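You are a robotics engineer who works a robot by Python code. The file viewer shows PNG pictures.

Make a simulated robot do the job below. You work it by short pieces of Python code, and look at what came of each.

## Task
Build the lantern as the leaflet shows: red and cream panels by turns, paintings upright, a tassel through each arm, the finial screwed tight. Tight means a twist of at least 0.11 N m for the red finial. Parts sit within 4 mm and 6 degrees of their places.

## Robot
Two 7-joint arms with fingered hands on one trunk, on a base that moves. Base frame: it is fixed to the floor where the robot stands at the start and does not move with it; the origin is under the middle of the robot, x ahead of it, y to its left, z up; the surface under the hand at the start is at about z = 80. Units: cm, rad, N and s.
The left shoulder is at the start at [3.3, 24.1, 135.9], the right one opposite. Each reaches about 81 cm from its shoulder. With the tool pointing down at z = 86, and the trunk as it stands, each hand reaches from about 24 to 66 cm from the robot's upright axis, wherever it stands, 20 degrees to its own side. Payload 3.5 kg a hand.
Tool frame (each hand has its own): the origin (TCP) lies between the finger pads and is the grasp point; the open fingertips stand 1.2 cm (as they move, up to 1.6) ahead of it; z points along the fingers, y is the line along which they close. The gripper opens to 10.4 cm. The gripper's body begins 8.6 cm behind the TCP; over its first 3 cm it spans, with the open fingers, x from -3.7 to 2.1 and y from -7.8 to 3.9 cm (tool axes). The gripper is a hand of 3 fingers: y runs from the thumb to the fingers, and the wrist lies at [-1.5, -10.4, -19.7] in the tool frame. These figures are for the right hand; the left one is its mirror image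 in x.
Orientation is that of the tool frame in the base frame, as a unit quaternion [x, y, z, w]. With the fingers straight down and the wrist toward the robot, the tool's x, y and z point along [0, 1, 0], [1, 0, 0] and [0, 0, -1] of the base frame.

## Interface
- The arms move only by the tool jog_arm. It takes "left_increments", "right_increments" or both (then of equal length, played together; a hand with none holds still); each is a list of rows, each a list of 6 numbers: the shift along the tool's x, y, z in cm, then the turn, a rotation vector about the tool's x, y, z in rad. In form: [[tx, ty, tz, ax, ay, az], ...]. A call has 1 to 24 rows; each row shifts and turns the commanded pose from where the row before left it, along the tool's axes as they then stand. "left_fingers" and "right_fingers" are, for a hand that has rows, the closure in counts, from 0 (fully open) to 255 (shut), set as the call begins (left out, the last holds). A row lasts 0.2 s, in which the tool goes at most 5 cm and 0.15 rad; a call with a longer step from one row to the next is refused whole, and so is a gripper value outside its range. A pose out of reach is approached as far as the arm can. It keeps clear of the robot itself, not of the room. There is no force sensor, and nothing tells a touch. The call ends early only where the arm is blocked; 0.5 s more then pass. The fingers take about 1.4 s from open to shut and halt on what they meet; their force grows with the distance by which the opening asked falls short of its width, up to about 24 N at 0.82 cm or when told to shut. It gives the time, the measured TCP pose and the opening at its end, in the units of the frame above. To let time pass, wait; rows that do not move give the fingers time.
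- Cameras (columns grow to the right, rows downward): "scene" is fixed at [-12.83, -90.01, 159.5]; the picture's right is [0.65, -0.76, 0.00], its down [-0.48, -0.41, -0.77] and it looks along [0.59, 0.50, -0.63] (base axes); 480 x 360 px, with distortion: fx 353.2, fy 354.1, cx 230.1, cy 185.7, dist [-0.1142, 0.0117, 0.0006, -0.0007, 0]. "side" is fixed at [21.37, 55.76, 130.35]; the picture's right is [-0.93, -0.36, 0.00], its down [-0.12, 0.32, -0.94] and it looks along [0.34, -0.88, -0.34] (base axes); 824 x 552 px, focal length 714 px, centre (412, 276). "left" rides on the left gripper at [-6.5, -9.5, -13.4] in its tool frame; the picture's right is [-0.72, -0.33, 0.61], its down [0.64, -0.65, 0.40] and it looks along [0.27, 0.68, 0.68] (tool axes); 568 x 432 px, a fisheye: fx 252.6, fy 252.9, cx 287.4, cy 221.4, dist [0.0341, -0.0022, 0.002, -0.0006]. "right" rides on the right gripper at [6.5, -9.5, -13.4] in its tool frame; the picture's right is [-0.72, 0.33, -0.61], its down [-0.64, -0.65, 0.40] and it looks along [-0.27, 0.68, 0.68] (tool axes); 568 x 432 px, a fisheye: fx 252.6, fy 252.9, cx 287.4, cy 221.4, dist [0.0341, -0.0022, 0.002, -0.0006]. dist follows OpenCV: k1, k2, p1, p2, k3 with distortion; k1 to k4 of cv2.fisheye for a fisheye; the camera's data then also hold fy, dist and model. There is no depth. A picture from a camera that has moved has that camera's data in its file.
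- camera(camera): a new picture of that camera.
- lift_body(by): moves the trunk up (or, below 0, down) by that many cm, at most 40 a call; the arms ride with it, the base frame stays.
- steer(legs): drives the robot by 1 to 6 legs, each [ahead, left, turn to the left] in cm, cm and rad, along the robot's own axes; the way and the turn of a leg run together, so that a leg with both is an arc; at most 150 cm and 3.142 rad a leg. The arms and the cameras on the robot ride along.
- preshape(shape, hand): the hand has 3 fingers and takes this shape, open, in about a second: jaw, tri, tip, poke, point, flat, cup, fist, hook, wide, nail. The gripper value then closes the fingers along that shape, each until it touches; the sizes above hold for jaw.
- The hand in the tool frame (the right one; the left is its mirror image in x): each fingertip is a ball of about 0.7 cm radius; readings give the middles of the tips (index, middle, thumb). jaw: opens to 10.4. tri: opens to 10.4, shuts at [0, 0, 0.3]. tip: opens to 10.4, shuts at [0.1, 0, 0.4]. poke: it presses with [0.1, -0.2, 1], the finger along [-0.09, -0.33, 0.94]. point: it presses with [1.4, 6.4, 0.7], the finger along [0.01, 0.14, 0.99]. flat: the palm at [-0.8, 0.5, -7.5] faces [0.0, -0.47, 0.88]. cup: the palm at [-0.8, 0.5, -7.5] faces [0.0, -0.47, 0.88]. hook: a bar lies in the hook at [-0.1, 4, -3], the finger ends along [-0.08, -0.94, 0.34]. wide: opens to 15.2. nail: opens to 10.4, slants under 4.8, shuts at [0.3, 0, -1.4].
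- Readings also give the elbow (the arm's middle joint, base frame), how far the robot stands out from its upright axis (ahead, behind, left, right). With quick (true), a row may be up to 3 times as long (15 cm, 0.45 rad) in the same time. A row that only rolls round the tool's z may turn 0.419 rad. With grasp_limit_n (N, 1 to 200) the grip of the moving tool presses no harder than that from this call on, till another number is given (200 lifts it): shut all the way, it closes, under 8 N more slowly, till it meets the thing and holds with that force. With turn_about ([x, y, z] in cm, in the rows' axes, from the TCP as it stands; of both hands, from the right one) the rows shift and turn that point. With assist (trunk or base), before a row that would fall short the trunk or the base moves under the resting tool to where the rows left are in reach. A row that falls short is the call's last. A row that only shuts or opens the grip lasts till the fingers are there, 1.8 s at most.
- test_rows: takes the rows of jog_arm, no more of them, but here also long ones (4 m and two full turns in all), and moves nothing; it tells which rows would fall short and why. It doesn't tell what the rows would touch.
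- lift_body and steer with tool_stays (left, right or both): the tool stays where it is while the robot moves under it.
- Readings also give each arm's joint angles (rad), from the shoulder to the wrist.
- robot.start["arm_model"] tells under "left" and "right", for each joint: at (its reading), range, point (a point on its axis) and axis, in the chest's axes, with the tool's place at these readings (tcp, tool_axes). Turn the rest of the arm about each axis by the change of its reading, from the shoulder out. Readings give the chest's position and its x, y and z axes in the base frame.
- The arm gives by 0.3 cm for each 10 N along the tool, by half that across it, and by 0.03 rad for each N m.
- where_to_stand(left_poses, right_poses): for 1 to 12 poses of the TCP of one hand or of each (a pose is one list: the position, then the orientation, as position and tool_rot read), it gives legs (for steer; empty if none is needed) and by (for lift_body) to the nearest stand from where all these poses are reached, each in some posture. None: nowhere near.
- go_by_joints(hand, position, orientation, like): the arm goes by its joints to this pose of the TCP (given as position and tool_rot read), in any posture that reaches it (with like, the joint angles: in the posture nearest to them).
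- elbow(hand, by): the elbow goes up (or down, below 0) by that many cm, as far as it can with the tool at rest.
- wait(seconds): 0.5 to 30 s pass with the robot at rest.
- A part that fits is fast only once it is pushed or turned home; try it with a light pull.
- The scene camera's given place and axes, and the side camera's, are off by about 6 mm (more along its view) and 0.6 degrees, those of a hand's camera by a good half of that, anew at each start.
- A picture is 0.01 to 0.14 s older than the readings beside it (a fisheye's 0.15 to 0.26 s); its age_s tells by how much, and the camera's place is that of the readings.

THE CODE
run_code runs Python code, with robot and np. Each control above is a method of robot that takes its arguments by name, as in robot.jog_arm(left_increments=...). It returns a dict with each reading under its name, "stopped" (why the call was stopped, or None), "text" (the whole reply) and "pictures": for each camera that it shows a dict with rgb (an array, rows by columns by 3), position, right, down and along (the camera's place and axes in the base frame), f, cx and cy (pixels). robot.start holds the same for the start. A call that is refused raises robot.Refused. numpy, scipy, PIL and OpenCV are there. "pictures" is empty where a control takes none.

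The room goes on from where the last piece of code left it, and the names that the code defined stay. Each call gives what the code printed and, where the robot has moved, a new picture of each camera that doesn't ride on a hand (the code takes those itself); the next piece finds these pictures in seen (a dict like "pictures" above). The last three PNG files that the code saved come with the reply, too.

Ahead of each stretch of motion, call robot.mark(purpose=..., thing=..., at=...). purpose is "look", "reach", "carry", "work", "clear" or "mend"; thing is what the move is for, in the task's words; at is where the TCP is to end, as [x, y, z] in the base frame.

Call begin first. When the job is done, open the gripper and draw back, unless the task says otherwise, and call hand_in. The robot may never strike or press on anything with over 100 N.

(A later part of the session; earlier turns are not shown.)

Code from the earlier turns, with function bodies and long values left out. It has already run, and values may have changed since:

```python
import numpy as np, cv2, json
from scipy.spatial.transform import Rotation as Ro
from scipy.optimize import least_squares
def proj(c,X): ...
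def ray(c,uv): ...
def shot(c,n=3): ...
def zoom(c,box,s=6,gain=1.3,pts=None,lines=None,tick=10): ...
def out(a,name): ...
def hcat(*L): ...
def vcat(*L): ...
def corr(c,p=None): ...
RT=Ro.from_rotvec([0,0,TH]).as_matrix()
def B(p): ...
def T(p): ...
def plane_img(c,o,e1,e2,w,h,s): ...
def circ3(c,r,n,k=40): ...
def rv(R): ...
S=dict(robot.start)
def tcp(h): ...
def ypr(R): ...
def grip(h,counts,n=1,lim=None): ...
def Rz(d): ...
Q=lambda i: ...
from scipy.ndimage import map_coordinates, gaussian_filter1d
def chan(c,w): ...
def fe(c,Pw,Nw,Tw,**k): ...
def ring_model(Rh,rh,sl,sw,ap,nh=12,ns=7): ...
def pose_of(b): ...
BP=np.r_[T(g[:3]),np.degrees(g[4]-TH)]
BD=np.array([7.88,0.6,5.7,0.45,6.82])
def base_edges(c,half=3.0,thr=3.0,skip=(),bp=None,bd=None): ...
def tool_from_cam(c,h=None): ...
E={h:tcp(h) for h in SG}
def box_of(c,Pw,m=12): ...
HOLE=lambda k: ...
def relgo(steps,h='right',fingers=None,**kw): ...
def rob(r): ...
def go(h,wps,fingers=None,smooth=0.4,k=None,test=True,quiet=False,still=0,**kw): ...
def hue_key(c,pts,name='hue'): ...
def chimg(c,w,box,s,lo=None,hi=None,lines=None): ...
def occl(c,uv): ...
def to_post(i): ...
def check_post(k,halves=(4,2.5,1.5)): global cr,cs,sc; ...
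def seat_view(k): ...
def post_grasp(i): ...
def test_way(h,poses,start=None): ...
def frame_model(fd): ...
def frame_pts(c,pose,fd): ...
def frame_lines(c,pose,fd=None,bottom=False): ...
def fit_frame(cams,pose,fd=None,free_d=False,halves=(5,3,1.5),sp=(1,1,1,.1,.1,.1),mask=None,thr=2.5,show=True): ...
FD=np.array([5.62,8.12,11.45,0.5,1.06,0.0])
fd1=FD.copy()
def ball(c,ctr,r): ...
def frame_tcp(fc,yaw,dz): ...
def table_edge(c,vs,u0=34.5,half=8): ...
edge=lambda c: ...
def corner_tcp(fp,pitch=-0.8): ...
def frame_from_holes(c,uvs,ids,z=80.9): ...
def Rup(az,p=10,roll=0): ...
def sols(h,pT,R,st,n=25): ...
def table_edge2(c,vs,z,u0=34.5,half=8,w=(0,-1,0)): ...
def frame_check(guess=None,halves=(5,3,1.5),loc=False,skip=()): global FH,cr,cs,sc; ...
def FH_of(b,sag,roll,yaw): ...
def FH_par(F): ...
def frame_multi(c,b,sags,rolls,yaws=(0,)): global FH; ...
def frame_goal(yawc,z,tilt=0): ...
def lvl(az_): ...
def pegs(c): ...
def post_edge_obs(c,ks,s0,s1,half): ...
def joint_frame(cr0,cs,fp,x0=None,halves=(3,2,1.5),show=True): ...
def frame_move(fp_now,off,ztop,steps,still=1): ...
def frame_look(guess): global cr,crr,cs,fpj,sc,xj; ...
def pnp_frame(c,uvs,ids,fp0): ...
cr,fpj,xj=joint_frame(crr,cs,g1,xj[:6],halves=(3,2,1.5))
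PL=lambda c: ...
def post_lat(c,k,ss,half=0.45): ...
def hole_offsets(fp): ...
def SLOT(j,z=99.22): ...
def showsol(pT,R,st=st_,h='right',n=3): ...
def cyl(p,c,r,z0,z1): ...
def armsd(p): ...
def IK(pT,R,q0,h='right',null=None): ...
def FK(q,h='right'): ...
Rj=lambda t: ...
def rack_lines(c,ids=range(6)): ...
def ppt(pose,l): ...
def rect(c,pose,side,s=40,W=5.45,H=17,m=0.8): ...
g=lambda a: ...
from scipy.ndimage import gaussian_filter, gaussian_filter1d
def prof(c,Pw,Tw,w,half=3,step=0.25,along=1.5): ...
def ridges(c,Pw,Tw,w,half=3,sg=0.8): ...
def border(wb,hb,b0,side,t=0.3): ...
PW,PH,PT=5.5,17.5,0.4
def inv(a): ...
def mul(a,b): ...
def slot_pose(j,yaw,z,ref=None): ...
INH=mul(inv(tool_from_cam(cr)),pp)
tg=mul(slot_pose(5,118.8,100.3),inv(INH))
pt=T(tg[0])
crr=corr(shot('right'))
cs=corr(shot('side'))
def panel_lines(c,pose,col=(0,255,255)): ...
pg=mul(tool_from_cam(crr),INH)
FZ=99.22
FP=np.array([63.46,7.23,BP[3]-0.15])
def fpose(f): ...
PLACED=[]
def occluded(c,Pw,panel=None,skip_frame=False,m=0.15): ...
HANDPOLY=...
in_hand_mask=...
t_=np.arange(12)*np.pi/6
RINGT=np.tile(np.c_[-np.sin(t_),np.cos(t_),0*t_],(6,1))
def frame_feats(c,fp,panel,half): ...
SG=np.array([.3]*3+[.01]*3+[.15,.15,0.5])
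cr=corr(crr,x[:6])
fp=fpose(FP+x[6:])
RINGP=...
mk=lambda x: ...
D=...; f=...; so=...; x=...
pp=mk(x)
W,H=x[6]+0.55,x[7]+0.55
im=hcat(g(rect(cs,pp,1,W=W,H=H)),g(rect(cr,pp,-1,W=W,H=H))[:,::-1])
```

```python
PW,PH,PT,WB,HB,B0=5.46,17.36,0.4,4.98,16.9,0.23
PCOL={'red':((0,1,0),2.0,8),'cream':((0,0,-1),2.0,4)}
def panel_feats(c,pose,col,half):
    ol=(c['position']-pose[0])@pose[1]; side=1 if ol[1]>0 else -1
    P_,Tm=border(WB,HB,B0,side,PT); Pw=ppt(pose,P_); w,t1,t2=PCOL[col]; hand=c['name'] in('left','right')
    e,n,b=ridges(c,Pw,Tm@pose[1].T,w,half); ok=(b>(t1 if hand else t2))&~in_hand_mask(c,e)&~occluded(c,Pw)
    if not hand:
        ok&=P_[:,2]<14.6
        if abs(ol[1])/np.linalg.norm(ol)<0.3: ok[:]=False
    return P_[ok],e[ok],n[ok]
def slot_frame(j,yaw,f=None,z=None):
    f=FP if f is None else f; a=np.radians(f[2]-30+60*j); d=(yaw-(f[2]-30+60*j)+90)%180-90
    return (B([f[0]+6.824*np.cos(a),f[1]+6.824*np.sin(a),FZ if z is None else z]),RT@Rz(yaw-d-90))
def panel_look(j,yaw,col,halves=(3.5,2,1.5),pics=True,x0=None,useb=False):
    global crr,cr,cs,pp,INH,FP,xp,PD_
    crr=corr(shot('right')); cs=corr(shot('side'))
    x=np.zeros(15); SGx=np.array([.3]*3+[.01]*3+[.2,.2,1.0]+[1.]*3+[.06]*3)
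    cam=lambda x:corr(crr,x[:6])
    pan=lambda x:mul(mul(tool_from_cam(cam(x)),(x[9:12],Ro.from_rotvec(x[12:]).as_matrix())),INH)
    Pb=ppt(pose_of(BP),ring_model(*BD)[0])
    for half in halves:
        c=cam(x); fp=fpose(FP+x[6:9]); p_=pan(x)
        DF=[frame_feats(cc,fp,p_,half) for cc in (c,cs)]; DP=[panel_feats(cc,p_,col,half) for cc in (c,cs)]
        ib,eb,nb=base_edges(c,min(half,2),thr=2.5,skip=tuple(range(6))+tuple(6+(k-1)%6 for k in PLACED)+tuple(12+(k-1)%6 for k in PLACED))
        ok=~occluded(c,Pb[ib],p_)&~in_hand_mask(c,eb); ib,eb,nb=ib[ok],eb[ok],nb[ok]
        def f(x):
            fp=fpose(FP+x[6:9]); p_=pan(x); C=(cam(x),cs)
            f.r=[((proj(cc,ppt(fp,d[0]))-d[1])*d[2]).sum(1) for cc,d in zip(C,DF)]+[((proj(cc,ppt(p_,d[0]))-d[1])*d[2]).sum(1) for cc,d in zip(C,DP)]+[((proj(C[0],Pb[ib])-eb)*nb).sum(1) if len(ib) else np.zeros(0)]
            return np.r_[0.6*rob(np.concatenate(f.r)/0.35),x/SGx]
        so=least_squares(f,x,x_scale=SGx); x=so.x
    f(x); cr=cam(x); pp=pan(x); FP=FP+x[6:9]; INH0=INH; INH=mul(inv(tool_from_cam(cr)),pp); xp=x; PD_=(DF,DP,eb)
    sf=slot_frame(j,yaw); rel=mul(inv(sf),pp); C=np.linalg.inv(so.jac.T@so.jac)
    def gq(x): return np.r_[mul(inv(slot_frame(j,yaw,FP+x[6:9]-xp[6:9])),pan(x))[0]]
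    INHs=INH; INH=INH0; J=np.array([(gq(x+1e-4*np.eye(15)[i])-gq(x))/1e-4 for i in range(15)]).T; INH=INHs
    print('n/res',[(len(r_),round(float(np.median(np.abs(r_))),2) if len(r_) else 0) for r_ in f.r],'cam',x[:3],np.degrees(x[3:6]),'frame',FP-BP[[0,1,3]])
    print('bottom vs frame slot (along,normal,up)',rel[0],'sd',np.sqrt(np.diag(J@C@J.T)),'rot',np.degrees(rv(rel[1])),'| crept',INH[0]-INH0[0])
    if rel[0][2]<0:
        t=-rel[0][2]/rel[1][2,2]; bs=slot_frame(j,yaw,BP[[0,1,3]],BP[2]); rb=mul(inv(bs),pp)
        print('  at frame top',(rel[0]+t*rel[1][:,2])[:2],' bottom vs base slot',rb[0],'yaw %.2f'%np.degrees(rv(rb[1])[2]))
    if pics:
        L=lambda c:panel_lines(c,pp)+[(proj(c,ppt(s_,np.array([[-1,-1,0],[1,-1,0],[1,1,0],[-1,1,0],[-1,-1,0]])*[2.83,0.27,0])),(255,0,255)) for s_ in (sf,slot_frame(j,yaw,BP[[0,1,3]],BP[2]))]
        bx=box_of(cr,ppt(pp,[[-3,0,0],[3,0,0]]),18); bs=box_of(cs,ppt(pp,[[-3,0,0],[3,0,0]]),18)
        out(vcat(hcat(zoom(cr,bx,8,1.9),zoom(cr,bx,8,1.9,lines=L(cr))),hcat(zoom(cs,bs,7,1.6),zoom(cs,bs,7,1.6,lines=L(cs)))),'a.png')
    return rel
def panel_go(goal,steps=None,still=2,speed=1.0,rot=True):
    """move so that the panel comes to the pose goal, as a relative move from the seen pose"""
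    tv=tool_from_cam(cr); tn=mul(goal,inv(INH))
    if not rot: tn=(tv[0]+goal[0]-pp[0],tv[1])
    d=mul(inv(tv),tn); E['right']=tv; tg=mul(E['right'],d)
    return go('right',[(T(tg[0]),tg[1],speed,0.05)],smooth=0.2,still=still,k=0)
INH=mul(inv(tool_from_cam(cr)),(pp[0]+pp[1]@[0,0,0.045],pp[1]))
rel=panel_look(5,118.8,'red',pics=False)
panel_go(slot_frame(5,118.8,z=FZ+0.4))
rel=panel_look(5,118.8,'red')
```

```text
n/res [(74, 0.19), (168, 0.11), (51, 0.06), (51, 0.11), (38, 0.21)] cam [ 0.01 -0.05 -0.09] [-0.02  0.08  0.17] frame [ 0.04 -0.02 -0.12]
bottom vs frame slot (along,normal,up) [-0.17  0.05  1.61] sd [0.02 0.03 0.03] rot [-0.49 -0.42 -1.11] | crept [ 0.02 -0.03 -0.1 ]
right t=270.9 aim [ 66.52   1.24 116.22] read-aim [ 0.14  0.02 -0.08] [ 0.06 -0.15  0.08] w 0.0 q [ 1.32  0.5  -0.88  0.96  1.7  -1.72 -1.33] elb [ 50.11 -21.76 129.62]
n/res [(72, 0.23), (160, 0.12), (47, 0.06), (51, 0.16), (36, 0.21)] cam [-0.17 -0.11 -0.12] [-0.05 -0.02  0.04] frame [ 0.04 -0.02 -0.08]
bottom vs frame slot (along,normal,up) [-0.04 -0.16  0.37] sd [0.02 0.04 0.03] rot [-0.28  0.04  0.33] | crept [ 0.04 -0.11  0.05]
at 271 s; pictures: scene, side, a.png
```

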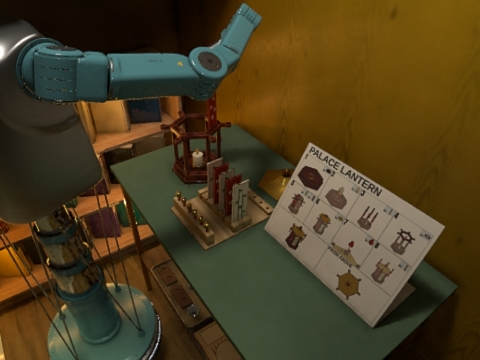

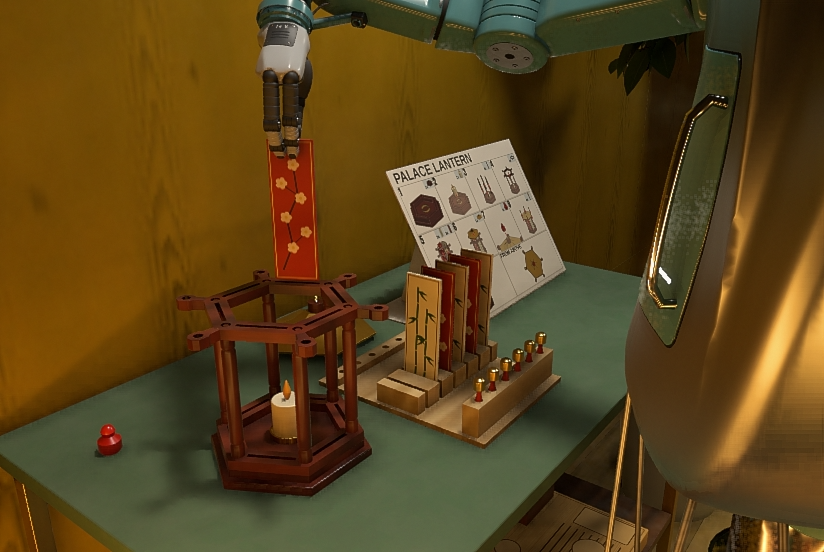

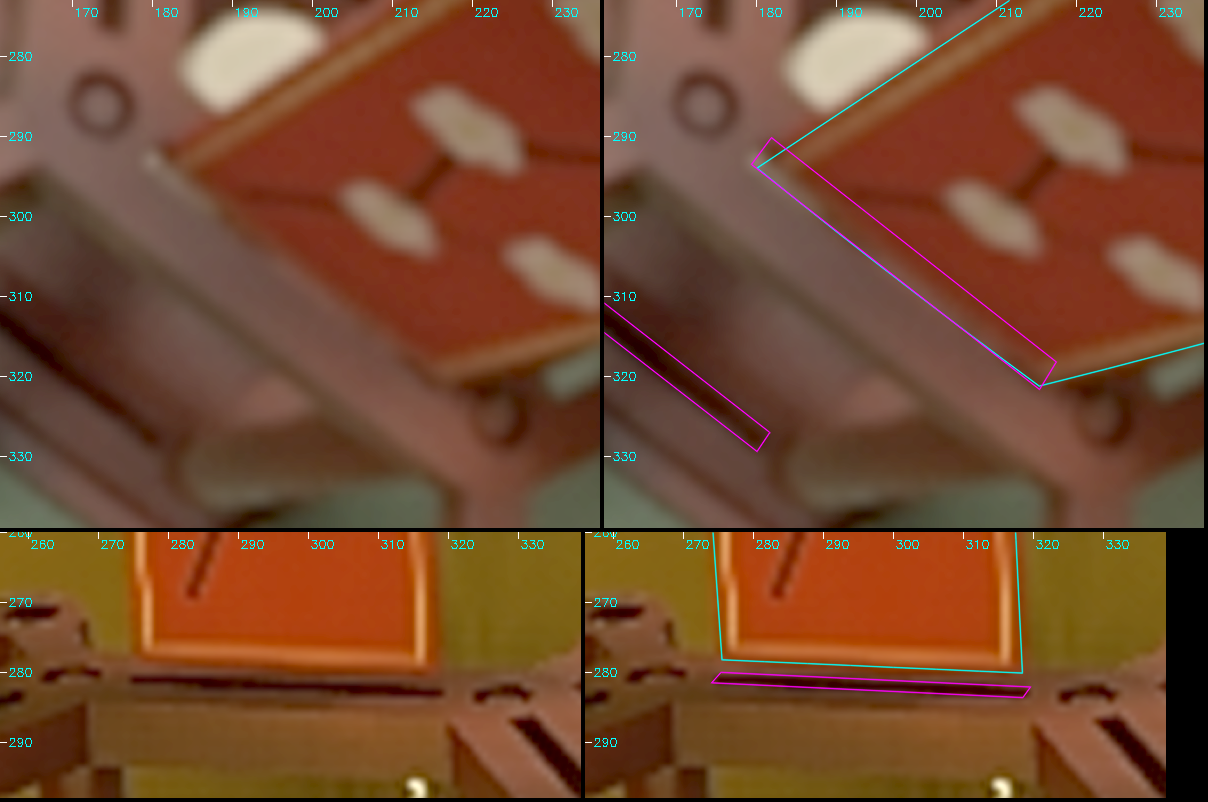

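```python
TEX={}; TS=20
def make_tex(col,c,pose,w):
    ol=(c['position']-pose[0])@pose[1]; side=1 if ol[1]>0 else -1; R=pose[1]
    im=plane_img(c,pose[0]+R@[-side*PW/2,side*PT/2,0],side*R[:,0],R[:,2],PW,PH,TS).astype(np.float32)   # row = height
    TEX[col]=dict(im=im@np.float32(w),w=w,rgb=im)
make_tex('red',cs,pp,(0,1,0))
fl=np.array([[1.25,3.98],[0,0]])
a=TEX['red']['im']; m=(gaussian_filter(a,3)>110); m[:, :12]=0; m[:,-12:]=0; m[:12]=0; m[int(15.0*TS):]=0
from scipy.ndimage import label, center_of_mass
lb,n_=label(m); cen=[(cx/TS-PW/2,cz/TS) for cz,cx in center_of_mass(m,lb,range(1,n_+1))]; print(np.round(cen,2))
TEX['red']['patch']=[(x,z,0.95,1.3) for x,z in cen[:5]]
def patch_feats(c,pose,col,sig=None):
    if col not in TEX: return np.zeros((0,3)),np.zeros((0,2)),np.zeros((0,2))
    tx=TEX[col]; ol=(c['position']-pose[0])@pose[1]; side=1 if ol[1]>0 else -1; O=[[],[],[]]; hand=c['name'] in('left','right'); sig=sig or (0.9 if hand else 0.3)
    if abs(ol[1])/np.linalg.norm(ol)>0.2:
      for x,z,hx,hz in tx['patch']:
        Cn=np.array([[side*(x+i*hx),side*PT/2,z+k*hz] for i in(-1,1) for k in(-1,1)]+[[side*x,side*PT/2,z]]); uv=proj(c,ppt(pose,Cn))
        x0,y0=np.floor(uv.min(0)-4).astype(int); x1,y1=np.ceil(uv.max(0)+4).astype(int)
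        if x0<4 or y0<4 or x1>c['rgb'].shape[1]-5 or y1>c['rgb'].shape[0]-5: continue
        gx,gy=np.meshgrid(np.arange(x0,x1,0.5),np.arange(y0,y1,0.5)); G=np.c_[gx.ravel(),gy.ravel()]
        dl=ray(c,G)@pose[1]; t=(side*PT/2-ol[1])/dl[:,1]; q=ol+t[:,None]*dl; X_=side*q[:,0]; Z_=q[:,2]
        pr=map_coordinates(tx['im'],[Z_*TS-.5,(X_+PW/2)*TS-.5],order=1,mode='nearest').reshape(gx.shape); pr=gaussian_filter(pr,2*sig)
        wt=np.clip((1-np.abs(X_-x)/hx)*4,0,1)*np.clip((1-np.abs(Z_-z)/hz)*4,0,1)*np.clip((PW/2-0.42-np.abs(X_))*6,0,1); full=wt.sum()
        k=np.where(wt>0)[0]; bad=occluded(c,ppt(pose,q[k]),m=0.25)|in_hand_mask(c,G[k])
        if bad.mean()>0.1: continue
        k=k[~bad]; w_=np.sqrt(wt[k]); dy,dx=np.gradient(pr,0.5); A=np.c_[pr.ravel()[k],np.ones(len(k)),gx.ravel()[k]-uv[4,0],gy.ravel()[k]-uv[4,1],dx.ravel()[k],dy.ravel()[k]]; sh=np.zeros(2); img=chan(c,tx['w'])
        for it in range(8):
            b=map_coordinates(img,[G[k,1]+sh[1],G[k,0]+sh[0]],order=1); co=np.linalg.lstsq(A*w_[:,None],b*w_,rcond=None)[0]
            if co[0]<=0.02: break
            sh-=np.clip(co[4:]/co[0],-1,1)
        res=(A@co-b)*w_; sgn=co[0]*np.std(A[:,0])
        if co[0]<=0.02 or np.abs(sh).max()>4 or np.std(res)>0.45*sgn: continue
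        Jg=A[:,4:]*w_[:,None]; ev,V=np.linalg.eigh(Jg.T@Jg)
        for i in range(2):
            if ev[i]>0.08*ev[1]:
                for rep in range(3 if ev[i]>0.25*ev[1] else 1): O[0].append(Cn[4]); O[1].append(uv[4]+sh); O[2].append(V[:,i]*1.5)
    return np.array(O[0]).reshape(-1,3),np.array(O[1]).reshape(-1,2),np.array(O[2]).reshape(-1,2)
for c in (cr,cs):
    P_,e,n=patch_feats(c,pp,'red'); print(c['name'],np.unique(np.round(np.c_[P_[:,2],e-proj(c,ppt(pp,P_))],2),axis=0))
_pf=panel_feats
def panel_feats2(c,pose,col,half):
    a=_pf(c,pose,col,half); b=patch_feats(c,pose,col)
    if c['name']=='right':
        k=a[0][:,2]>0.5; a=[v[k] for v in a]
    return [np.vstack([u_,v_]) for u_,v_ in zip(a,b)]
panel_feats=panel_feats2
rel=panel_look(5,118.8,'red',pics=False)
```

```text
[[ 0.28  4.1 ]
 [-1.56  5.89]
 [-1.78  6.18]
 [ 0.93  8.03]
 [-1.01 10.36]
 [ 1.23 12.06]]
right [[ 4.1   0.99 -0.63]
 [ 5.89  1.07 -0.31]
 [ 6.18  1.15 -0.34]
 [ 8.03  1.04 -0.68]
 [10.36  0.96 -0.41]]
side [[ 4.1   0.   -0.  ]
 [ 5.89 -0.01  0.  ]
 [ 6.18 -0.    0.  ]
 [ 8.03  0.   -0.  ]
 [10.36 -0.   -0.  ]]
n/res [(70, 0.22), (159, 0.11), (66, 0.07), (81, 0.1), (36, 0.22)] cam [-0.28 -0.2  -0.08] [-0.19  0.09  0.07] frame [ 0.04 -0.02 -0.14]
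bottom vs frame slot (along,normal,up) [-0.04 -0.05  0.4 ] sd [0.02 0.03 0.02] rot [-0.12 -0.06 -0.25] | crept [-0.04  0.09 -0.08]
at 271 s; pictures: none, as the robot has not moved
```

```python
TEX['red']['patch']=[(x,z,0.95,1.2) for x,z in [(0.28,4.1),(-1.45,6.15),(0.93,8.03),(-1.01,10.36),(1.23,12.06)]]+[(1.2,2.0,0.9,1.2)]
rel=panel_look(5,118.8,'red',pics=False)
for c in (cr,cs):
    P_,e,n=patch_feats(c,pp,'red'); print(c['name'],np.unique(np.round(np.c_[P_[:,2],e-proj(c,ppt(pp,P_))],2),axis=0))
    P_,e,n=_pf(c,pp,'red',1.5); r_=((proj(c,ppt(pp,P_))-e)*n).sum(1); print(np.round(r_,1))
out(hcat(g(rect(cs,pp,1,W=PW,H=PH)),g(rect(cr,pp,-1,W=PW,H=PH))[:,::-1]),'a.png')
```

```text
n/res [(71, 0.18), (159, 0.12), (72, 0.08), (85, 0.12), (36, 0.21)] cam [-0.27 -0.18 -0.08] [-0.18  0.1   0.13] frame [ 0.04 -0.02 -0.14]
bottom vs frame slot (along,normal,up) [-0.05 -0.05  0.39] sd [0.02 0.03 0.01] rot [-0.08 -0.   -0.37] | crept [0. 0. 0.]
right [[ 2.   -0.07 -0.12]
 [ 4.1   0.12 -0.02]
 [ 6.15  0.27  0.06]
 [ 8.03  0.06 -0.03]
 [10.36  0.01  0.05]
 [12.06 -0.09 -0.04]]
[ 0.1  0.   0.  -0.1 -0.2 -0.2 -0.2 -0.1 -0.1 -0.1 -0.1 -0.1 -0.1 -0.   0.  -0.  -0.  -0.  -0.  -0.1  0.  -0.   0.1  0.  -0.  -0.2 -0.2 -0.2 -0.1  0.   0.1
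 -0.1 -0.   0.1  0.  -0.  -0.1 -0.1 -0.1 -0.1 -0.   0.  -1.2]
side [[ 2.    0.09 -0.01]
 [ 4.1   0.08 -0.01]
 [ 6.15  0.08 -0.04]
 [ 8.03  0.01  0.07]
 [10.36  0.01  0.05]
 [12.06 -0.06  0.14]]
[-0.  -0.2  0.   0.2  0.  -0.2  0.   0.2 -0.  -0.2  0.1  0.2 -0.  -0.2  0.1  0.1 -0.1 -0.2  0.2  0.1 -0.2 -0.2  0.1  0.1 -0.2  0.2  0.1 -0.3  0.2 -0.  -0.3
  0.2 -0.1 -0.2  0.1 -0.2  0.1 -0.  -0.3  0.2 -0.1 -0.3 -0.2 -0.2 -0.1 -0.  -0.1 -0.2 -0.2 -0.1 -0. ]
at 271 s; pictures: a.png
```

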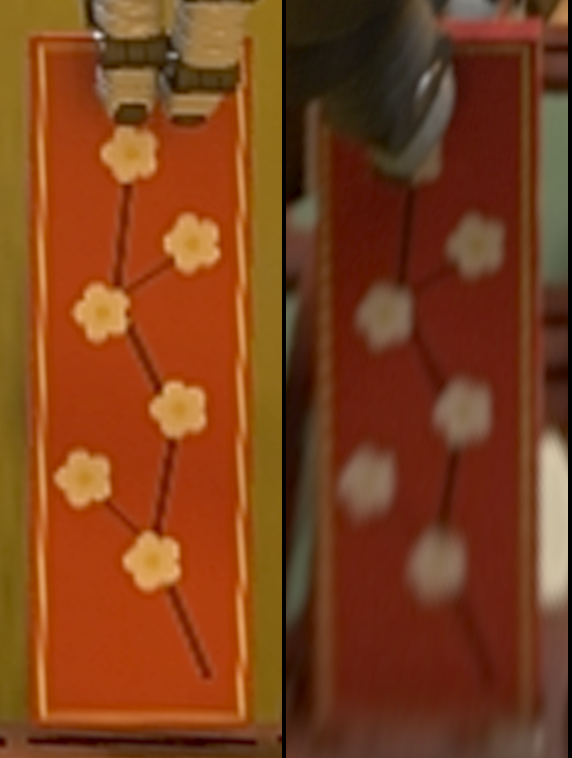

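```python
def slot_steps(j,yaw,L):
    R=RT.T@slot_frame(j,yaw)[1]; return [R@np.array(d,float) for d in L]
E['right']=tool_from_cam(cr)
r=relgo(slot_steps(5,118.8,[[0.05,0.06,-0.15],[0,0,-0.35],[0,0,-0.4],[0,0,0],[0,0,0]]))
rel=panel_look(5,118.8,'red')
```

```text
right t=272.0 aim [ 66.5    1.2  115.28] read-aim [0.14 0.12 0.14] w 0.0 [[0.46, 0.72, 0.33], [-1.04, 0.6, 0.42], [0.03, -0.56, 0.33]]
n/res [(72, 0.19), (153, 0.11), (73, 0.07), (76, 0.13), (36, 0.18)] cam [-0.19 -0.2  -0.11] [-0.05  0.05  0.13] frame [ 0.04 -0.03 -0.14]
bottom vs frame slot (along,normal,up) [ 0.02  0.01 -0.49] sd [0.02 0.03 0.02] rot [-0.15 -0.   -0.26] | crept [-0.   -0.    0.01]
  at frame top [0.02 0.02]  bottom vs base slot [ 0.03 -0.03 15.74] yaw -0.40
at 272 s; pictures: scene, side, a.png
```

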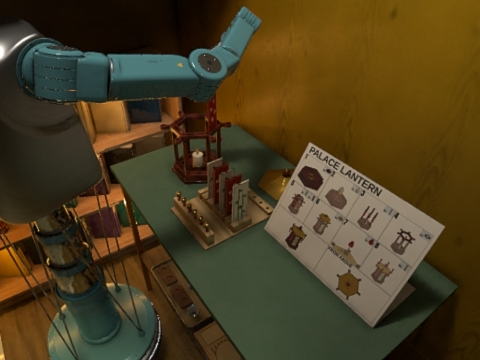

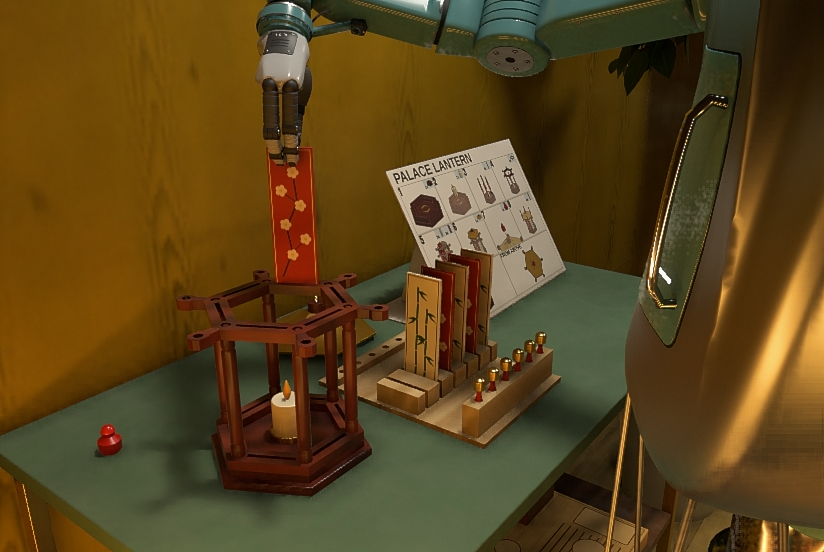

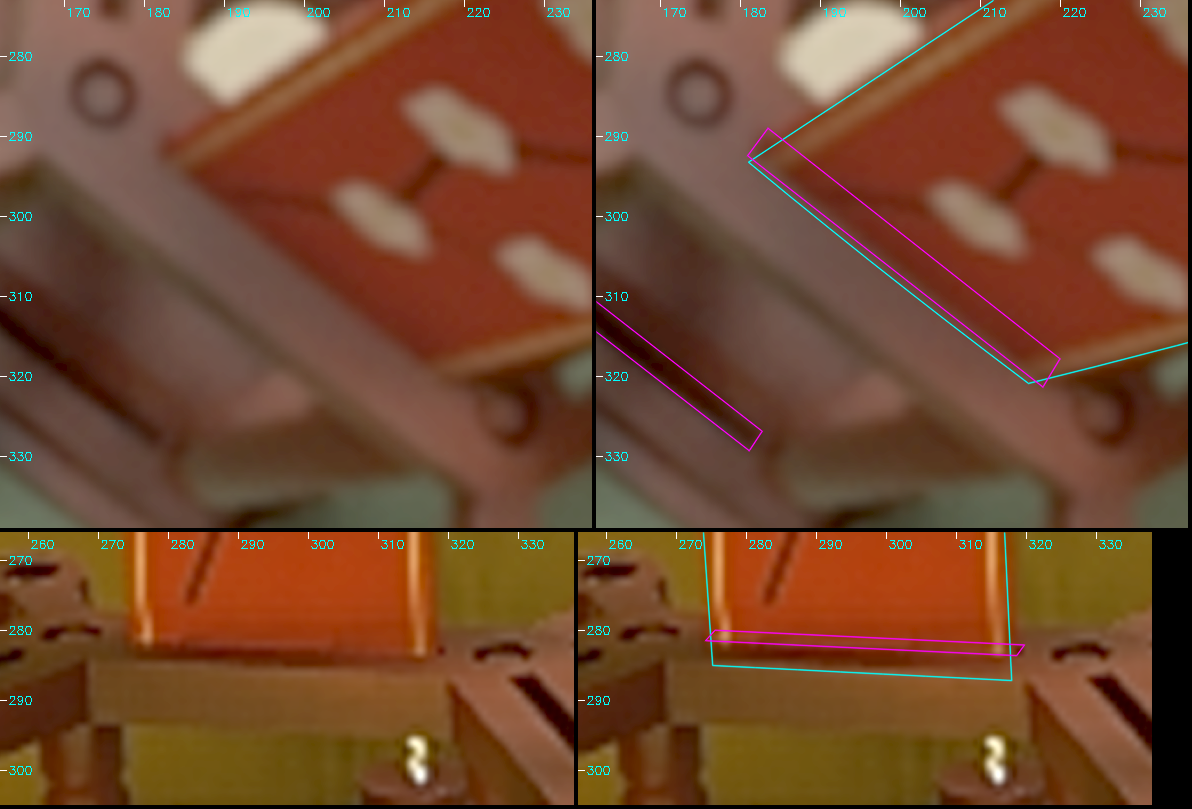

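```python
E['right']=tool_from_cam(cr); p=T(E['right'][0])
r=go('right',[(p+[0,0,-13.8],None,2.2)],smooth=0.3,still=2,k=0)
rel=panel_look(5,118.8,'red')
out(hcat(zoom(cr,(130,170,330,380),4,1.9,pts=np.vstack([PD_[0][0][1],PD_[1][0][1],PD_[2]])),zoom(cs,(240,220,380,430),4,1.6,pts=PD_[1][1][1])),'b.png')
```

```text
right t=274.1 aim [ 66.51   1.22 101.51] read-aim [ 0.21 -0.06 -0.03] [-0.14 -0.1   0.23] w 0.0 q [ 1.13  0.42 -0.93  0.74  1.64 -1.52 -1.61] elb [ 48.63 -20.01 124.44]
n/res [(52, 0.23), (151, 0.11), (52, 0.07), (26, 0.15), (18, 0.08)] cam [-0.3  -0.01  0.08] [0.05 0.12 0.26] frame [ 0.08 -0.06 -0.12]
bottom vs frame slot (along,normal,up) [ -0.05   0.02 -14.33] sd [0.03 0.04 0.05] rot [ 0.26  0.02 -0.42] | crept [ 0.   -0.01 -0.16]
  at frame top [-0.04 -0.04]  bottom vs base slot [-0.01 -0.07  1.9 ] yaw -0.54
at 274 s; pictures: scene, side, a.png, b.png
```

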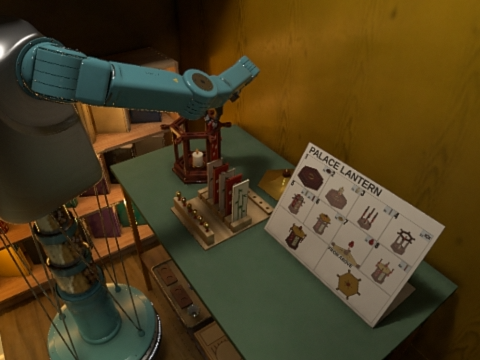

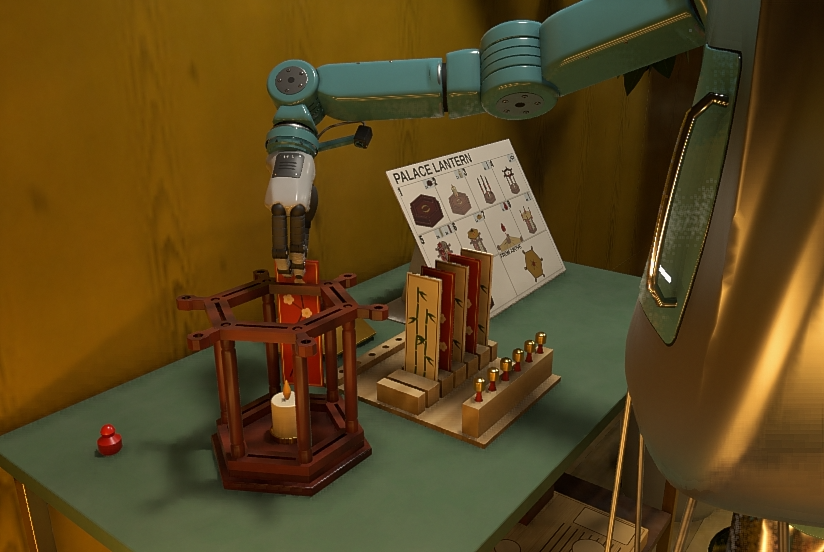

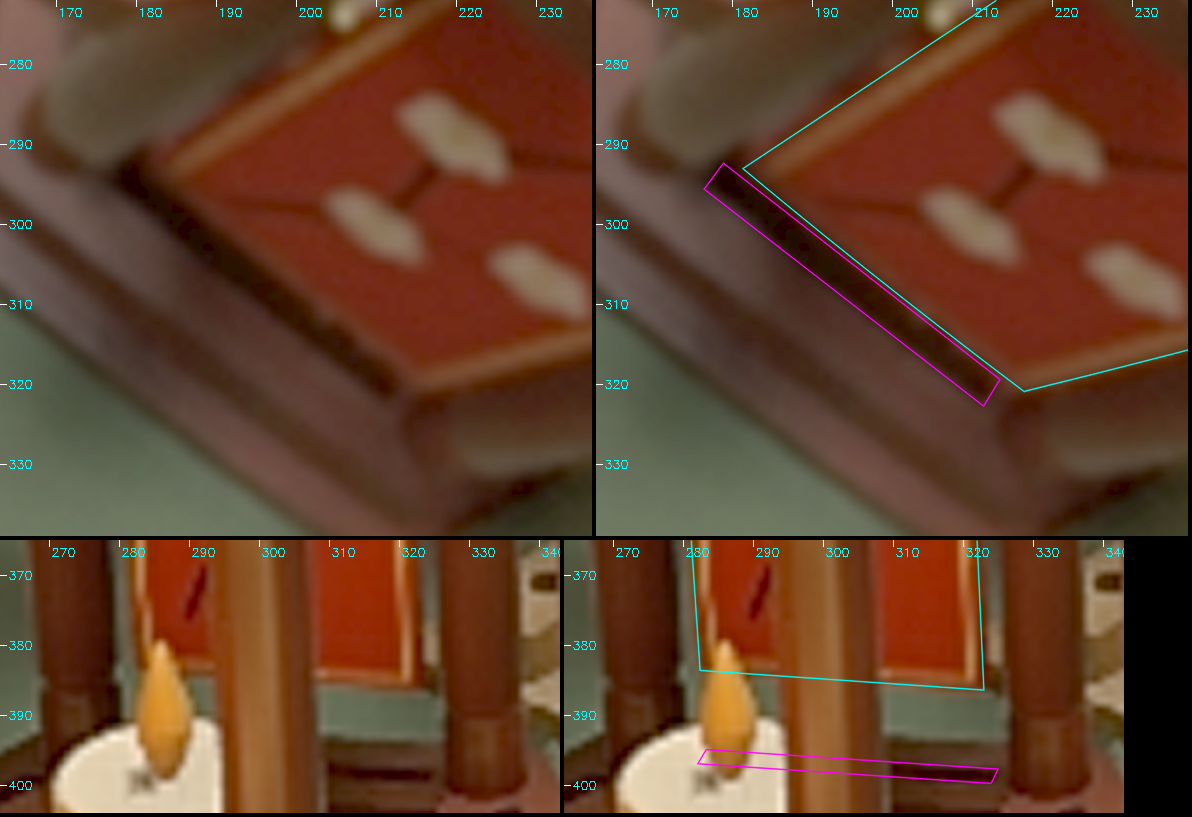

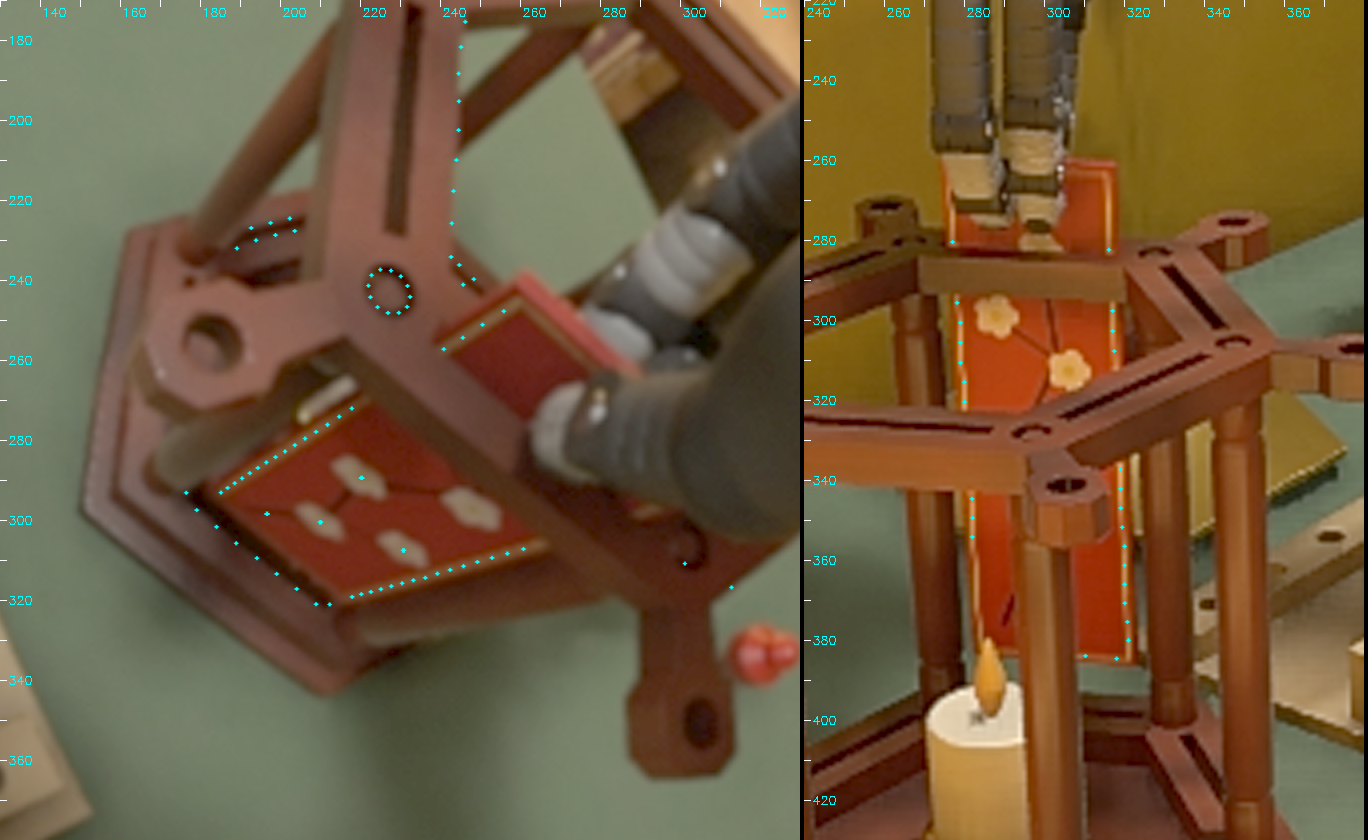

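```python
E['right']=tool_from_cam(cr)
r=relgo(slot_steps(5,118.8,[[0.01,0.07,-0.35],[0,0,-0.3],[0,0,0],[0,0,0]]))
rel=panel_look(5,118.8,'red')
out(zoom(cs,(260,240,340,300),10,1.6),'b.png')
```

```text
right t=275.0 aim [ 66.53   1.22 100.66] read-aim [0.08 0.06 0.2 ] w 0.0 [[0.46, 0.72, 0.33], [-1.04, 0.6, 0.42], [0.09, -0.55, 0.28]]
n/res [(47, 0.19), (151, 0.11), (49, 0.04), (29, 0.1), (14, 0.13)] cam [-0.17 -0.06  0.1 ] [0.02 0.12 0.27] frame [ 0.05 -0.03 -0.1 ]
bottom vs frame slot (along,normal,up) [ -0.06   0.04 -15.05] sd [0.03 0.05 0.03] rot [ 0.13 -0.04 -0.89] | crept [-0.01  0.    0.07]
  at frame top [-0.07  0.  ]  bottom vs base slot [-0.05 -0.01  1.18] yaw -0.99
at 275 s; pictures: scene, side, a.png, b.png
```

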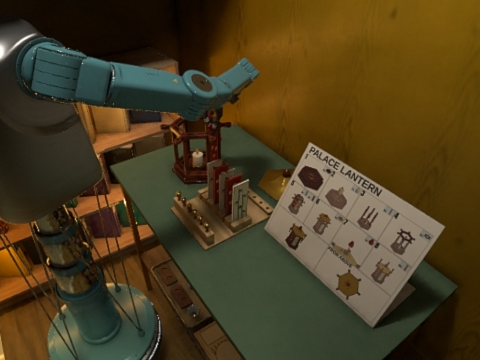

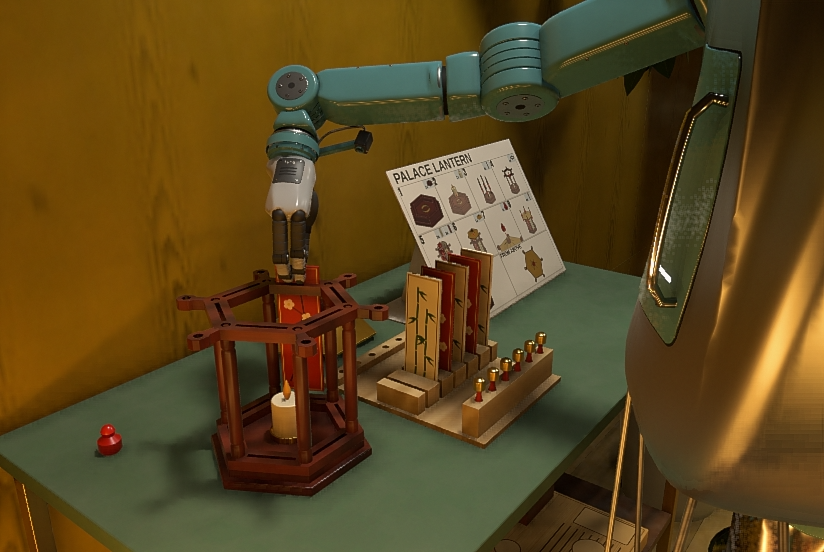

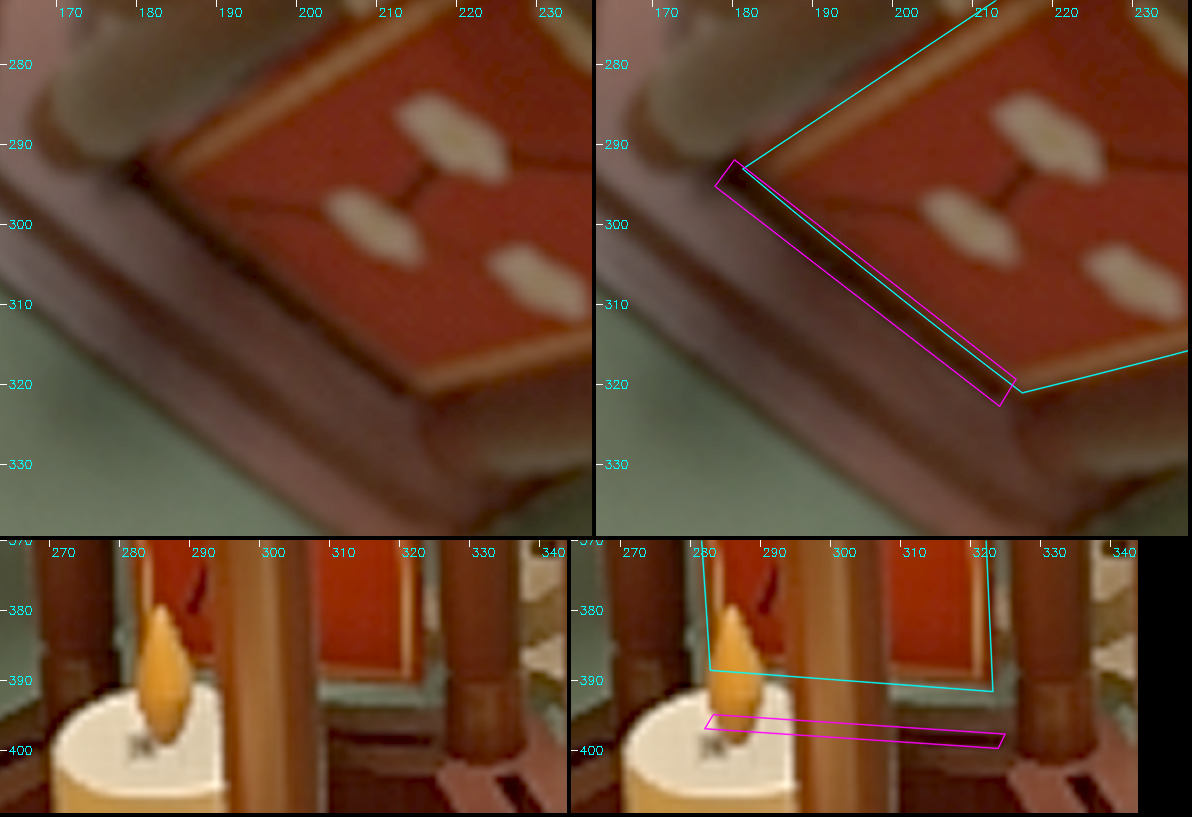

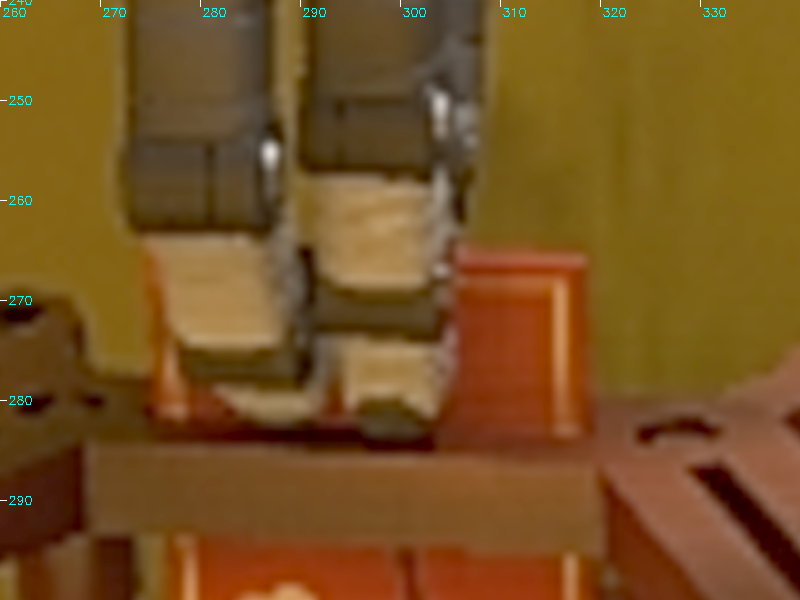

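```python
grip('right',228,n=1)
crr=corr(shot('right')); cs=corr(shot('side')); cr=corr(crr,xp[:6])
sp=slot_frame(5,118.8,BP[[0,1,3]],FZ-PH)
out(hcat(zoom(cr,(150,200,330,350),5,1.9),zoom(cs,(250,250,350,420),5,1.6,lines=panel_lines(cs,sp))),'a.png')
```

```text
right t=276.2 width 0.91 [[0.56, 1.16, 0.38], [-1.1, 1.26, 0.3], [0.01, -1.45, 0.32]]
at 276 s; pictures: scene, side, a.png
```

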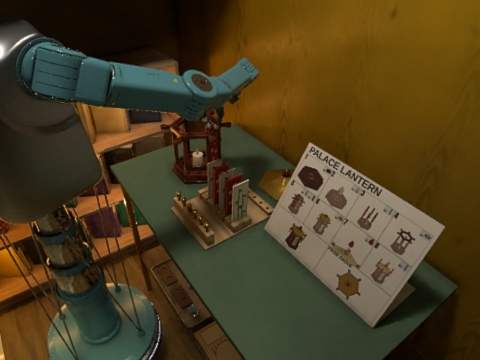

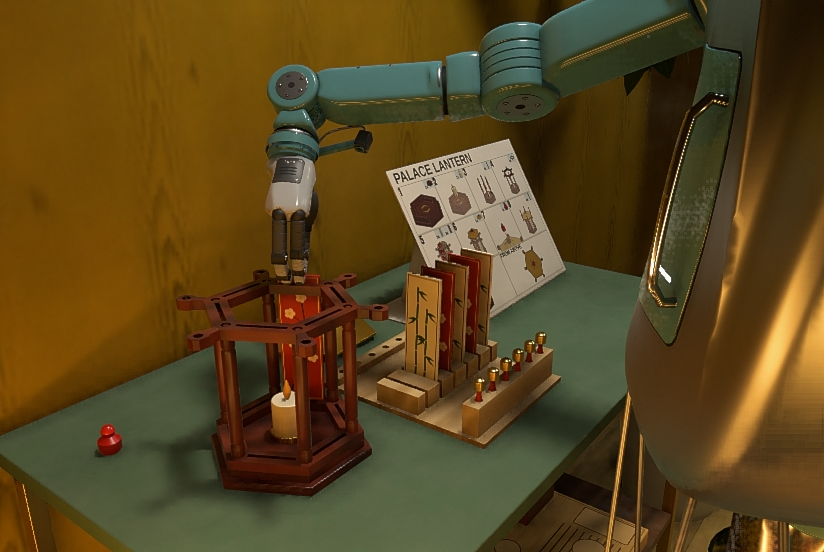

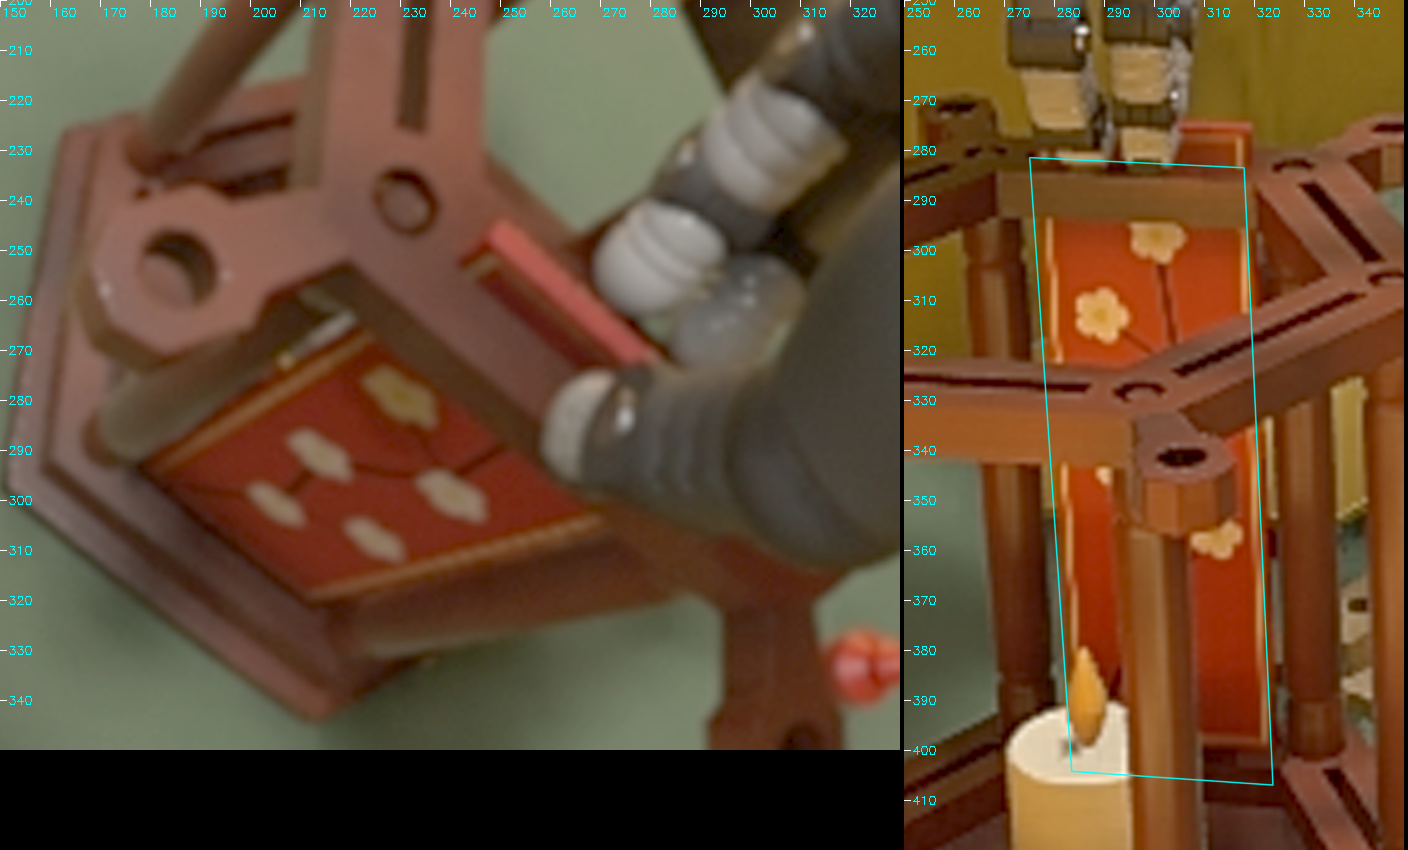

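```python
INH=(INH[0]+[0,0,1.2],INH[1])
rel=panel_look(5,118.8,'red')
rel=panel_look(5,118.8,'red')
```

```text
n/res [(48, 0.18), (155, 0.11), (56, 0.05), (34, 0.17), (13, 0.19)] cam [-0.2  -0.05  0.15] [0.05 0.2  0.31] frame [ 0.05 -0.03 -0.09]
bottom vs frame slot (along,normal,up) [ -0.18   0.26 -16.25] sd [0.03 0.05 0.03] rot [ 0.95  0.13 -0.37] | crept [0.14 0.11 0.01]
  at frame top [-0.14 -0.01]  bottom vs base slot [-0.16  0.21 -0.02] yaw -0.46
n/res [(48, 0.15), (154, 0.11), (57, 0.05), (34, 0.17), (14, 0.2)] cam [-0.19 -0.05  0.14] [0.07 0.18 0.27] frame [ 0.05 -0.03 -0.09]
bottom vs frame slot (along,normal,up) [ -0.18   0.25 -16.25] sd [0.03 0.05 0.03] rot [ 0.93  0.13 -0.32] | crept [-0.    0.    0.01]
  at frame top [-0.14 -0.01]  bottom vs base slot [-0.16  0.2  -0.02] yaw -0.41
at 276 s; pictures: a.png
```

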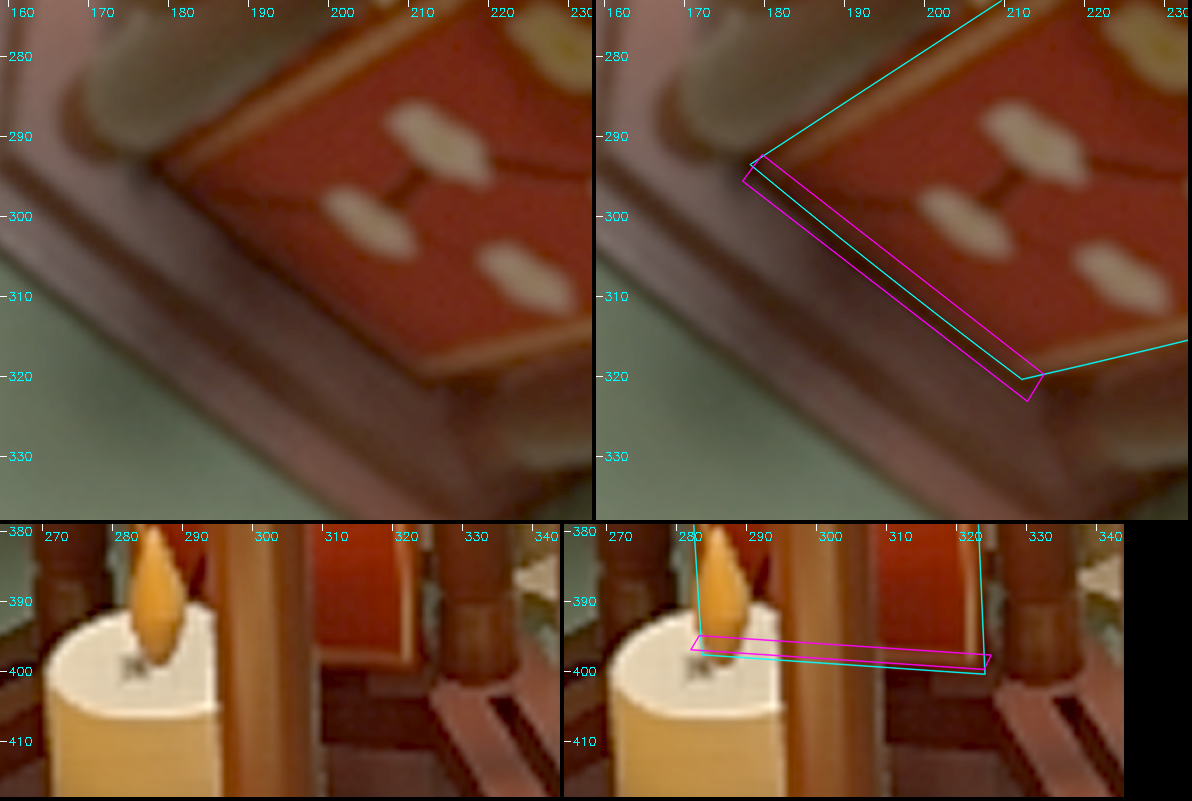

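```python
tv=tool_from_cam(cr); print('vision',T(tv[0]),ypr(tv[1]),'read',T(tcp('right')[0]),'panel top',T(ppt(pp,[0,0,PH])))
tips=ppt(tv,S['right_fingertips']); print(T(tips)); print(ppt(inv(slot_frame(5,118.8)),tips))
BL=lambda c:[(proj(c,circ3(t,0.7,t-c['position'])),(0,255,0)) for t in tips]
out(hcat(zoom(cs,(265,250,325,295),12,1.8),zoom(cs,(265,250,325,295),12,1.8,lines=BL(cs)+panel_lines(cs,pp))),'a.png')
out(hcat(zoom(cr,(240,215,330,310),8,1.9),zoom(cr,(240,215,330,310),8,1.9,lines=BL(cr)+panel_lines(cr,pp))),'b.png')
```

```text
vision [ 66.45   1.24 100.67] [121.49   1.46  -0.45] read [ 66.62   1.29 100.9 ] panel top [[ 66.64   1.14 100.32]]
[[ 65.37   1.95 100.32]
 [ 66.73   2.9  100.41]
 [ 67.2    0.01 100.31]]
[[-0.87  1.29  1.1 ]
 [ 0.79  1.47  1.19]
 [-0.19 -1.29  1.09]]
at 276 s; pictures: a.png, b.png
```

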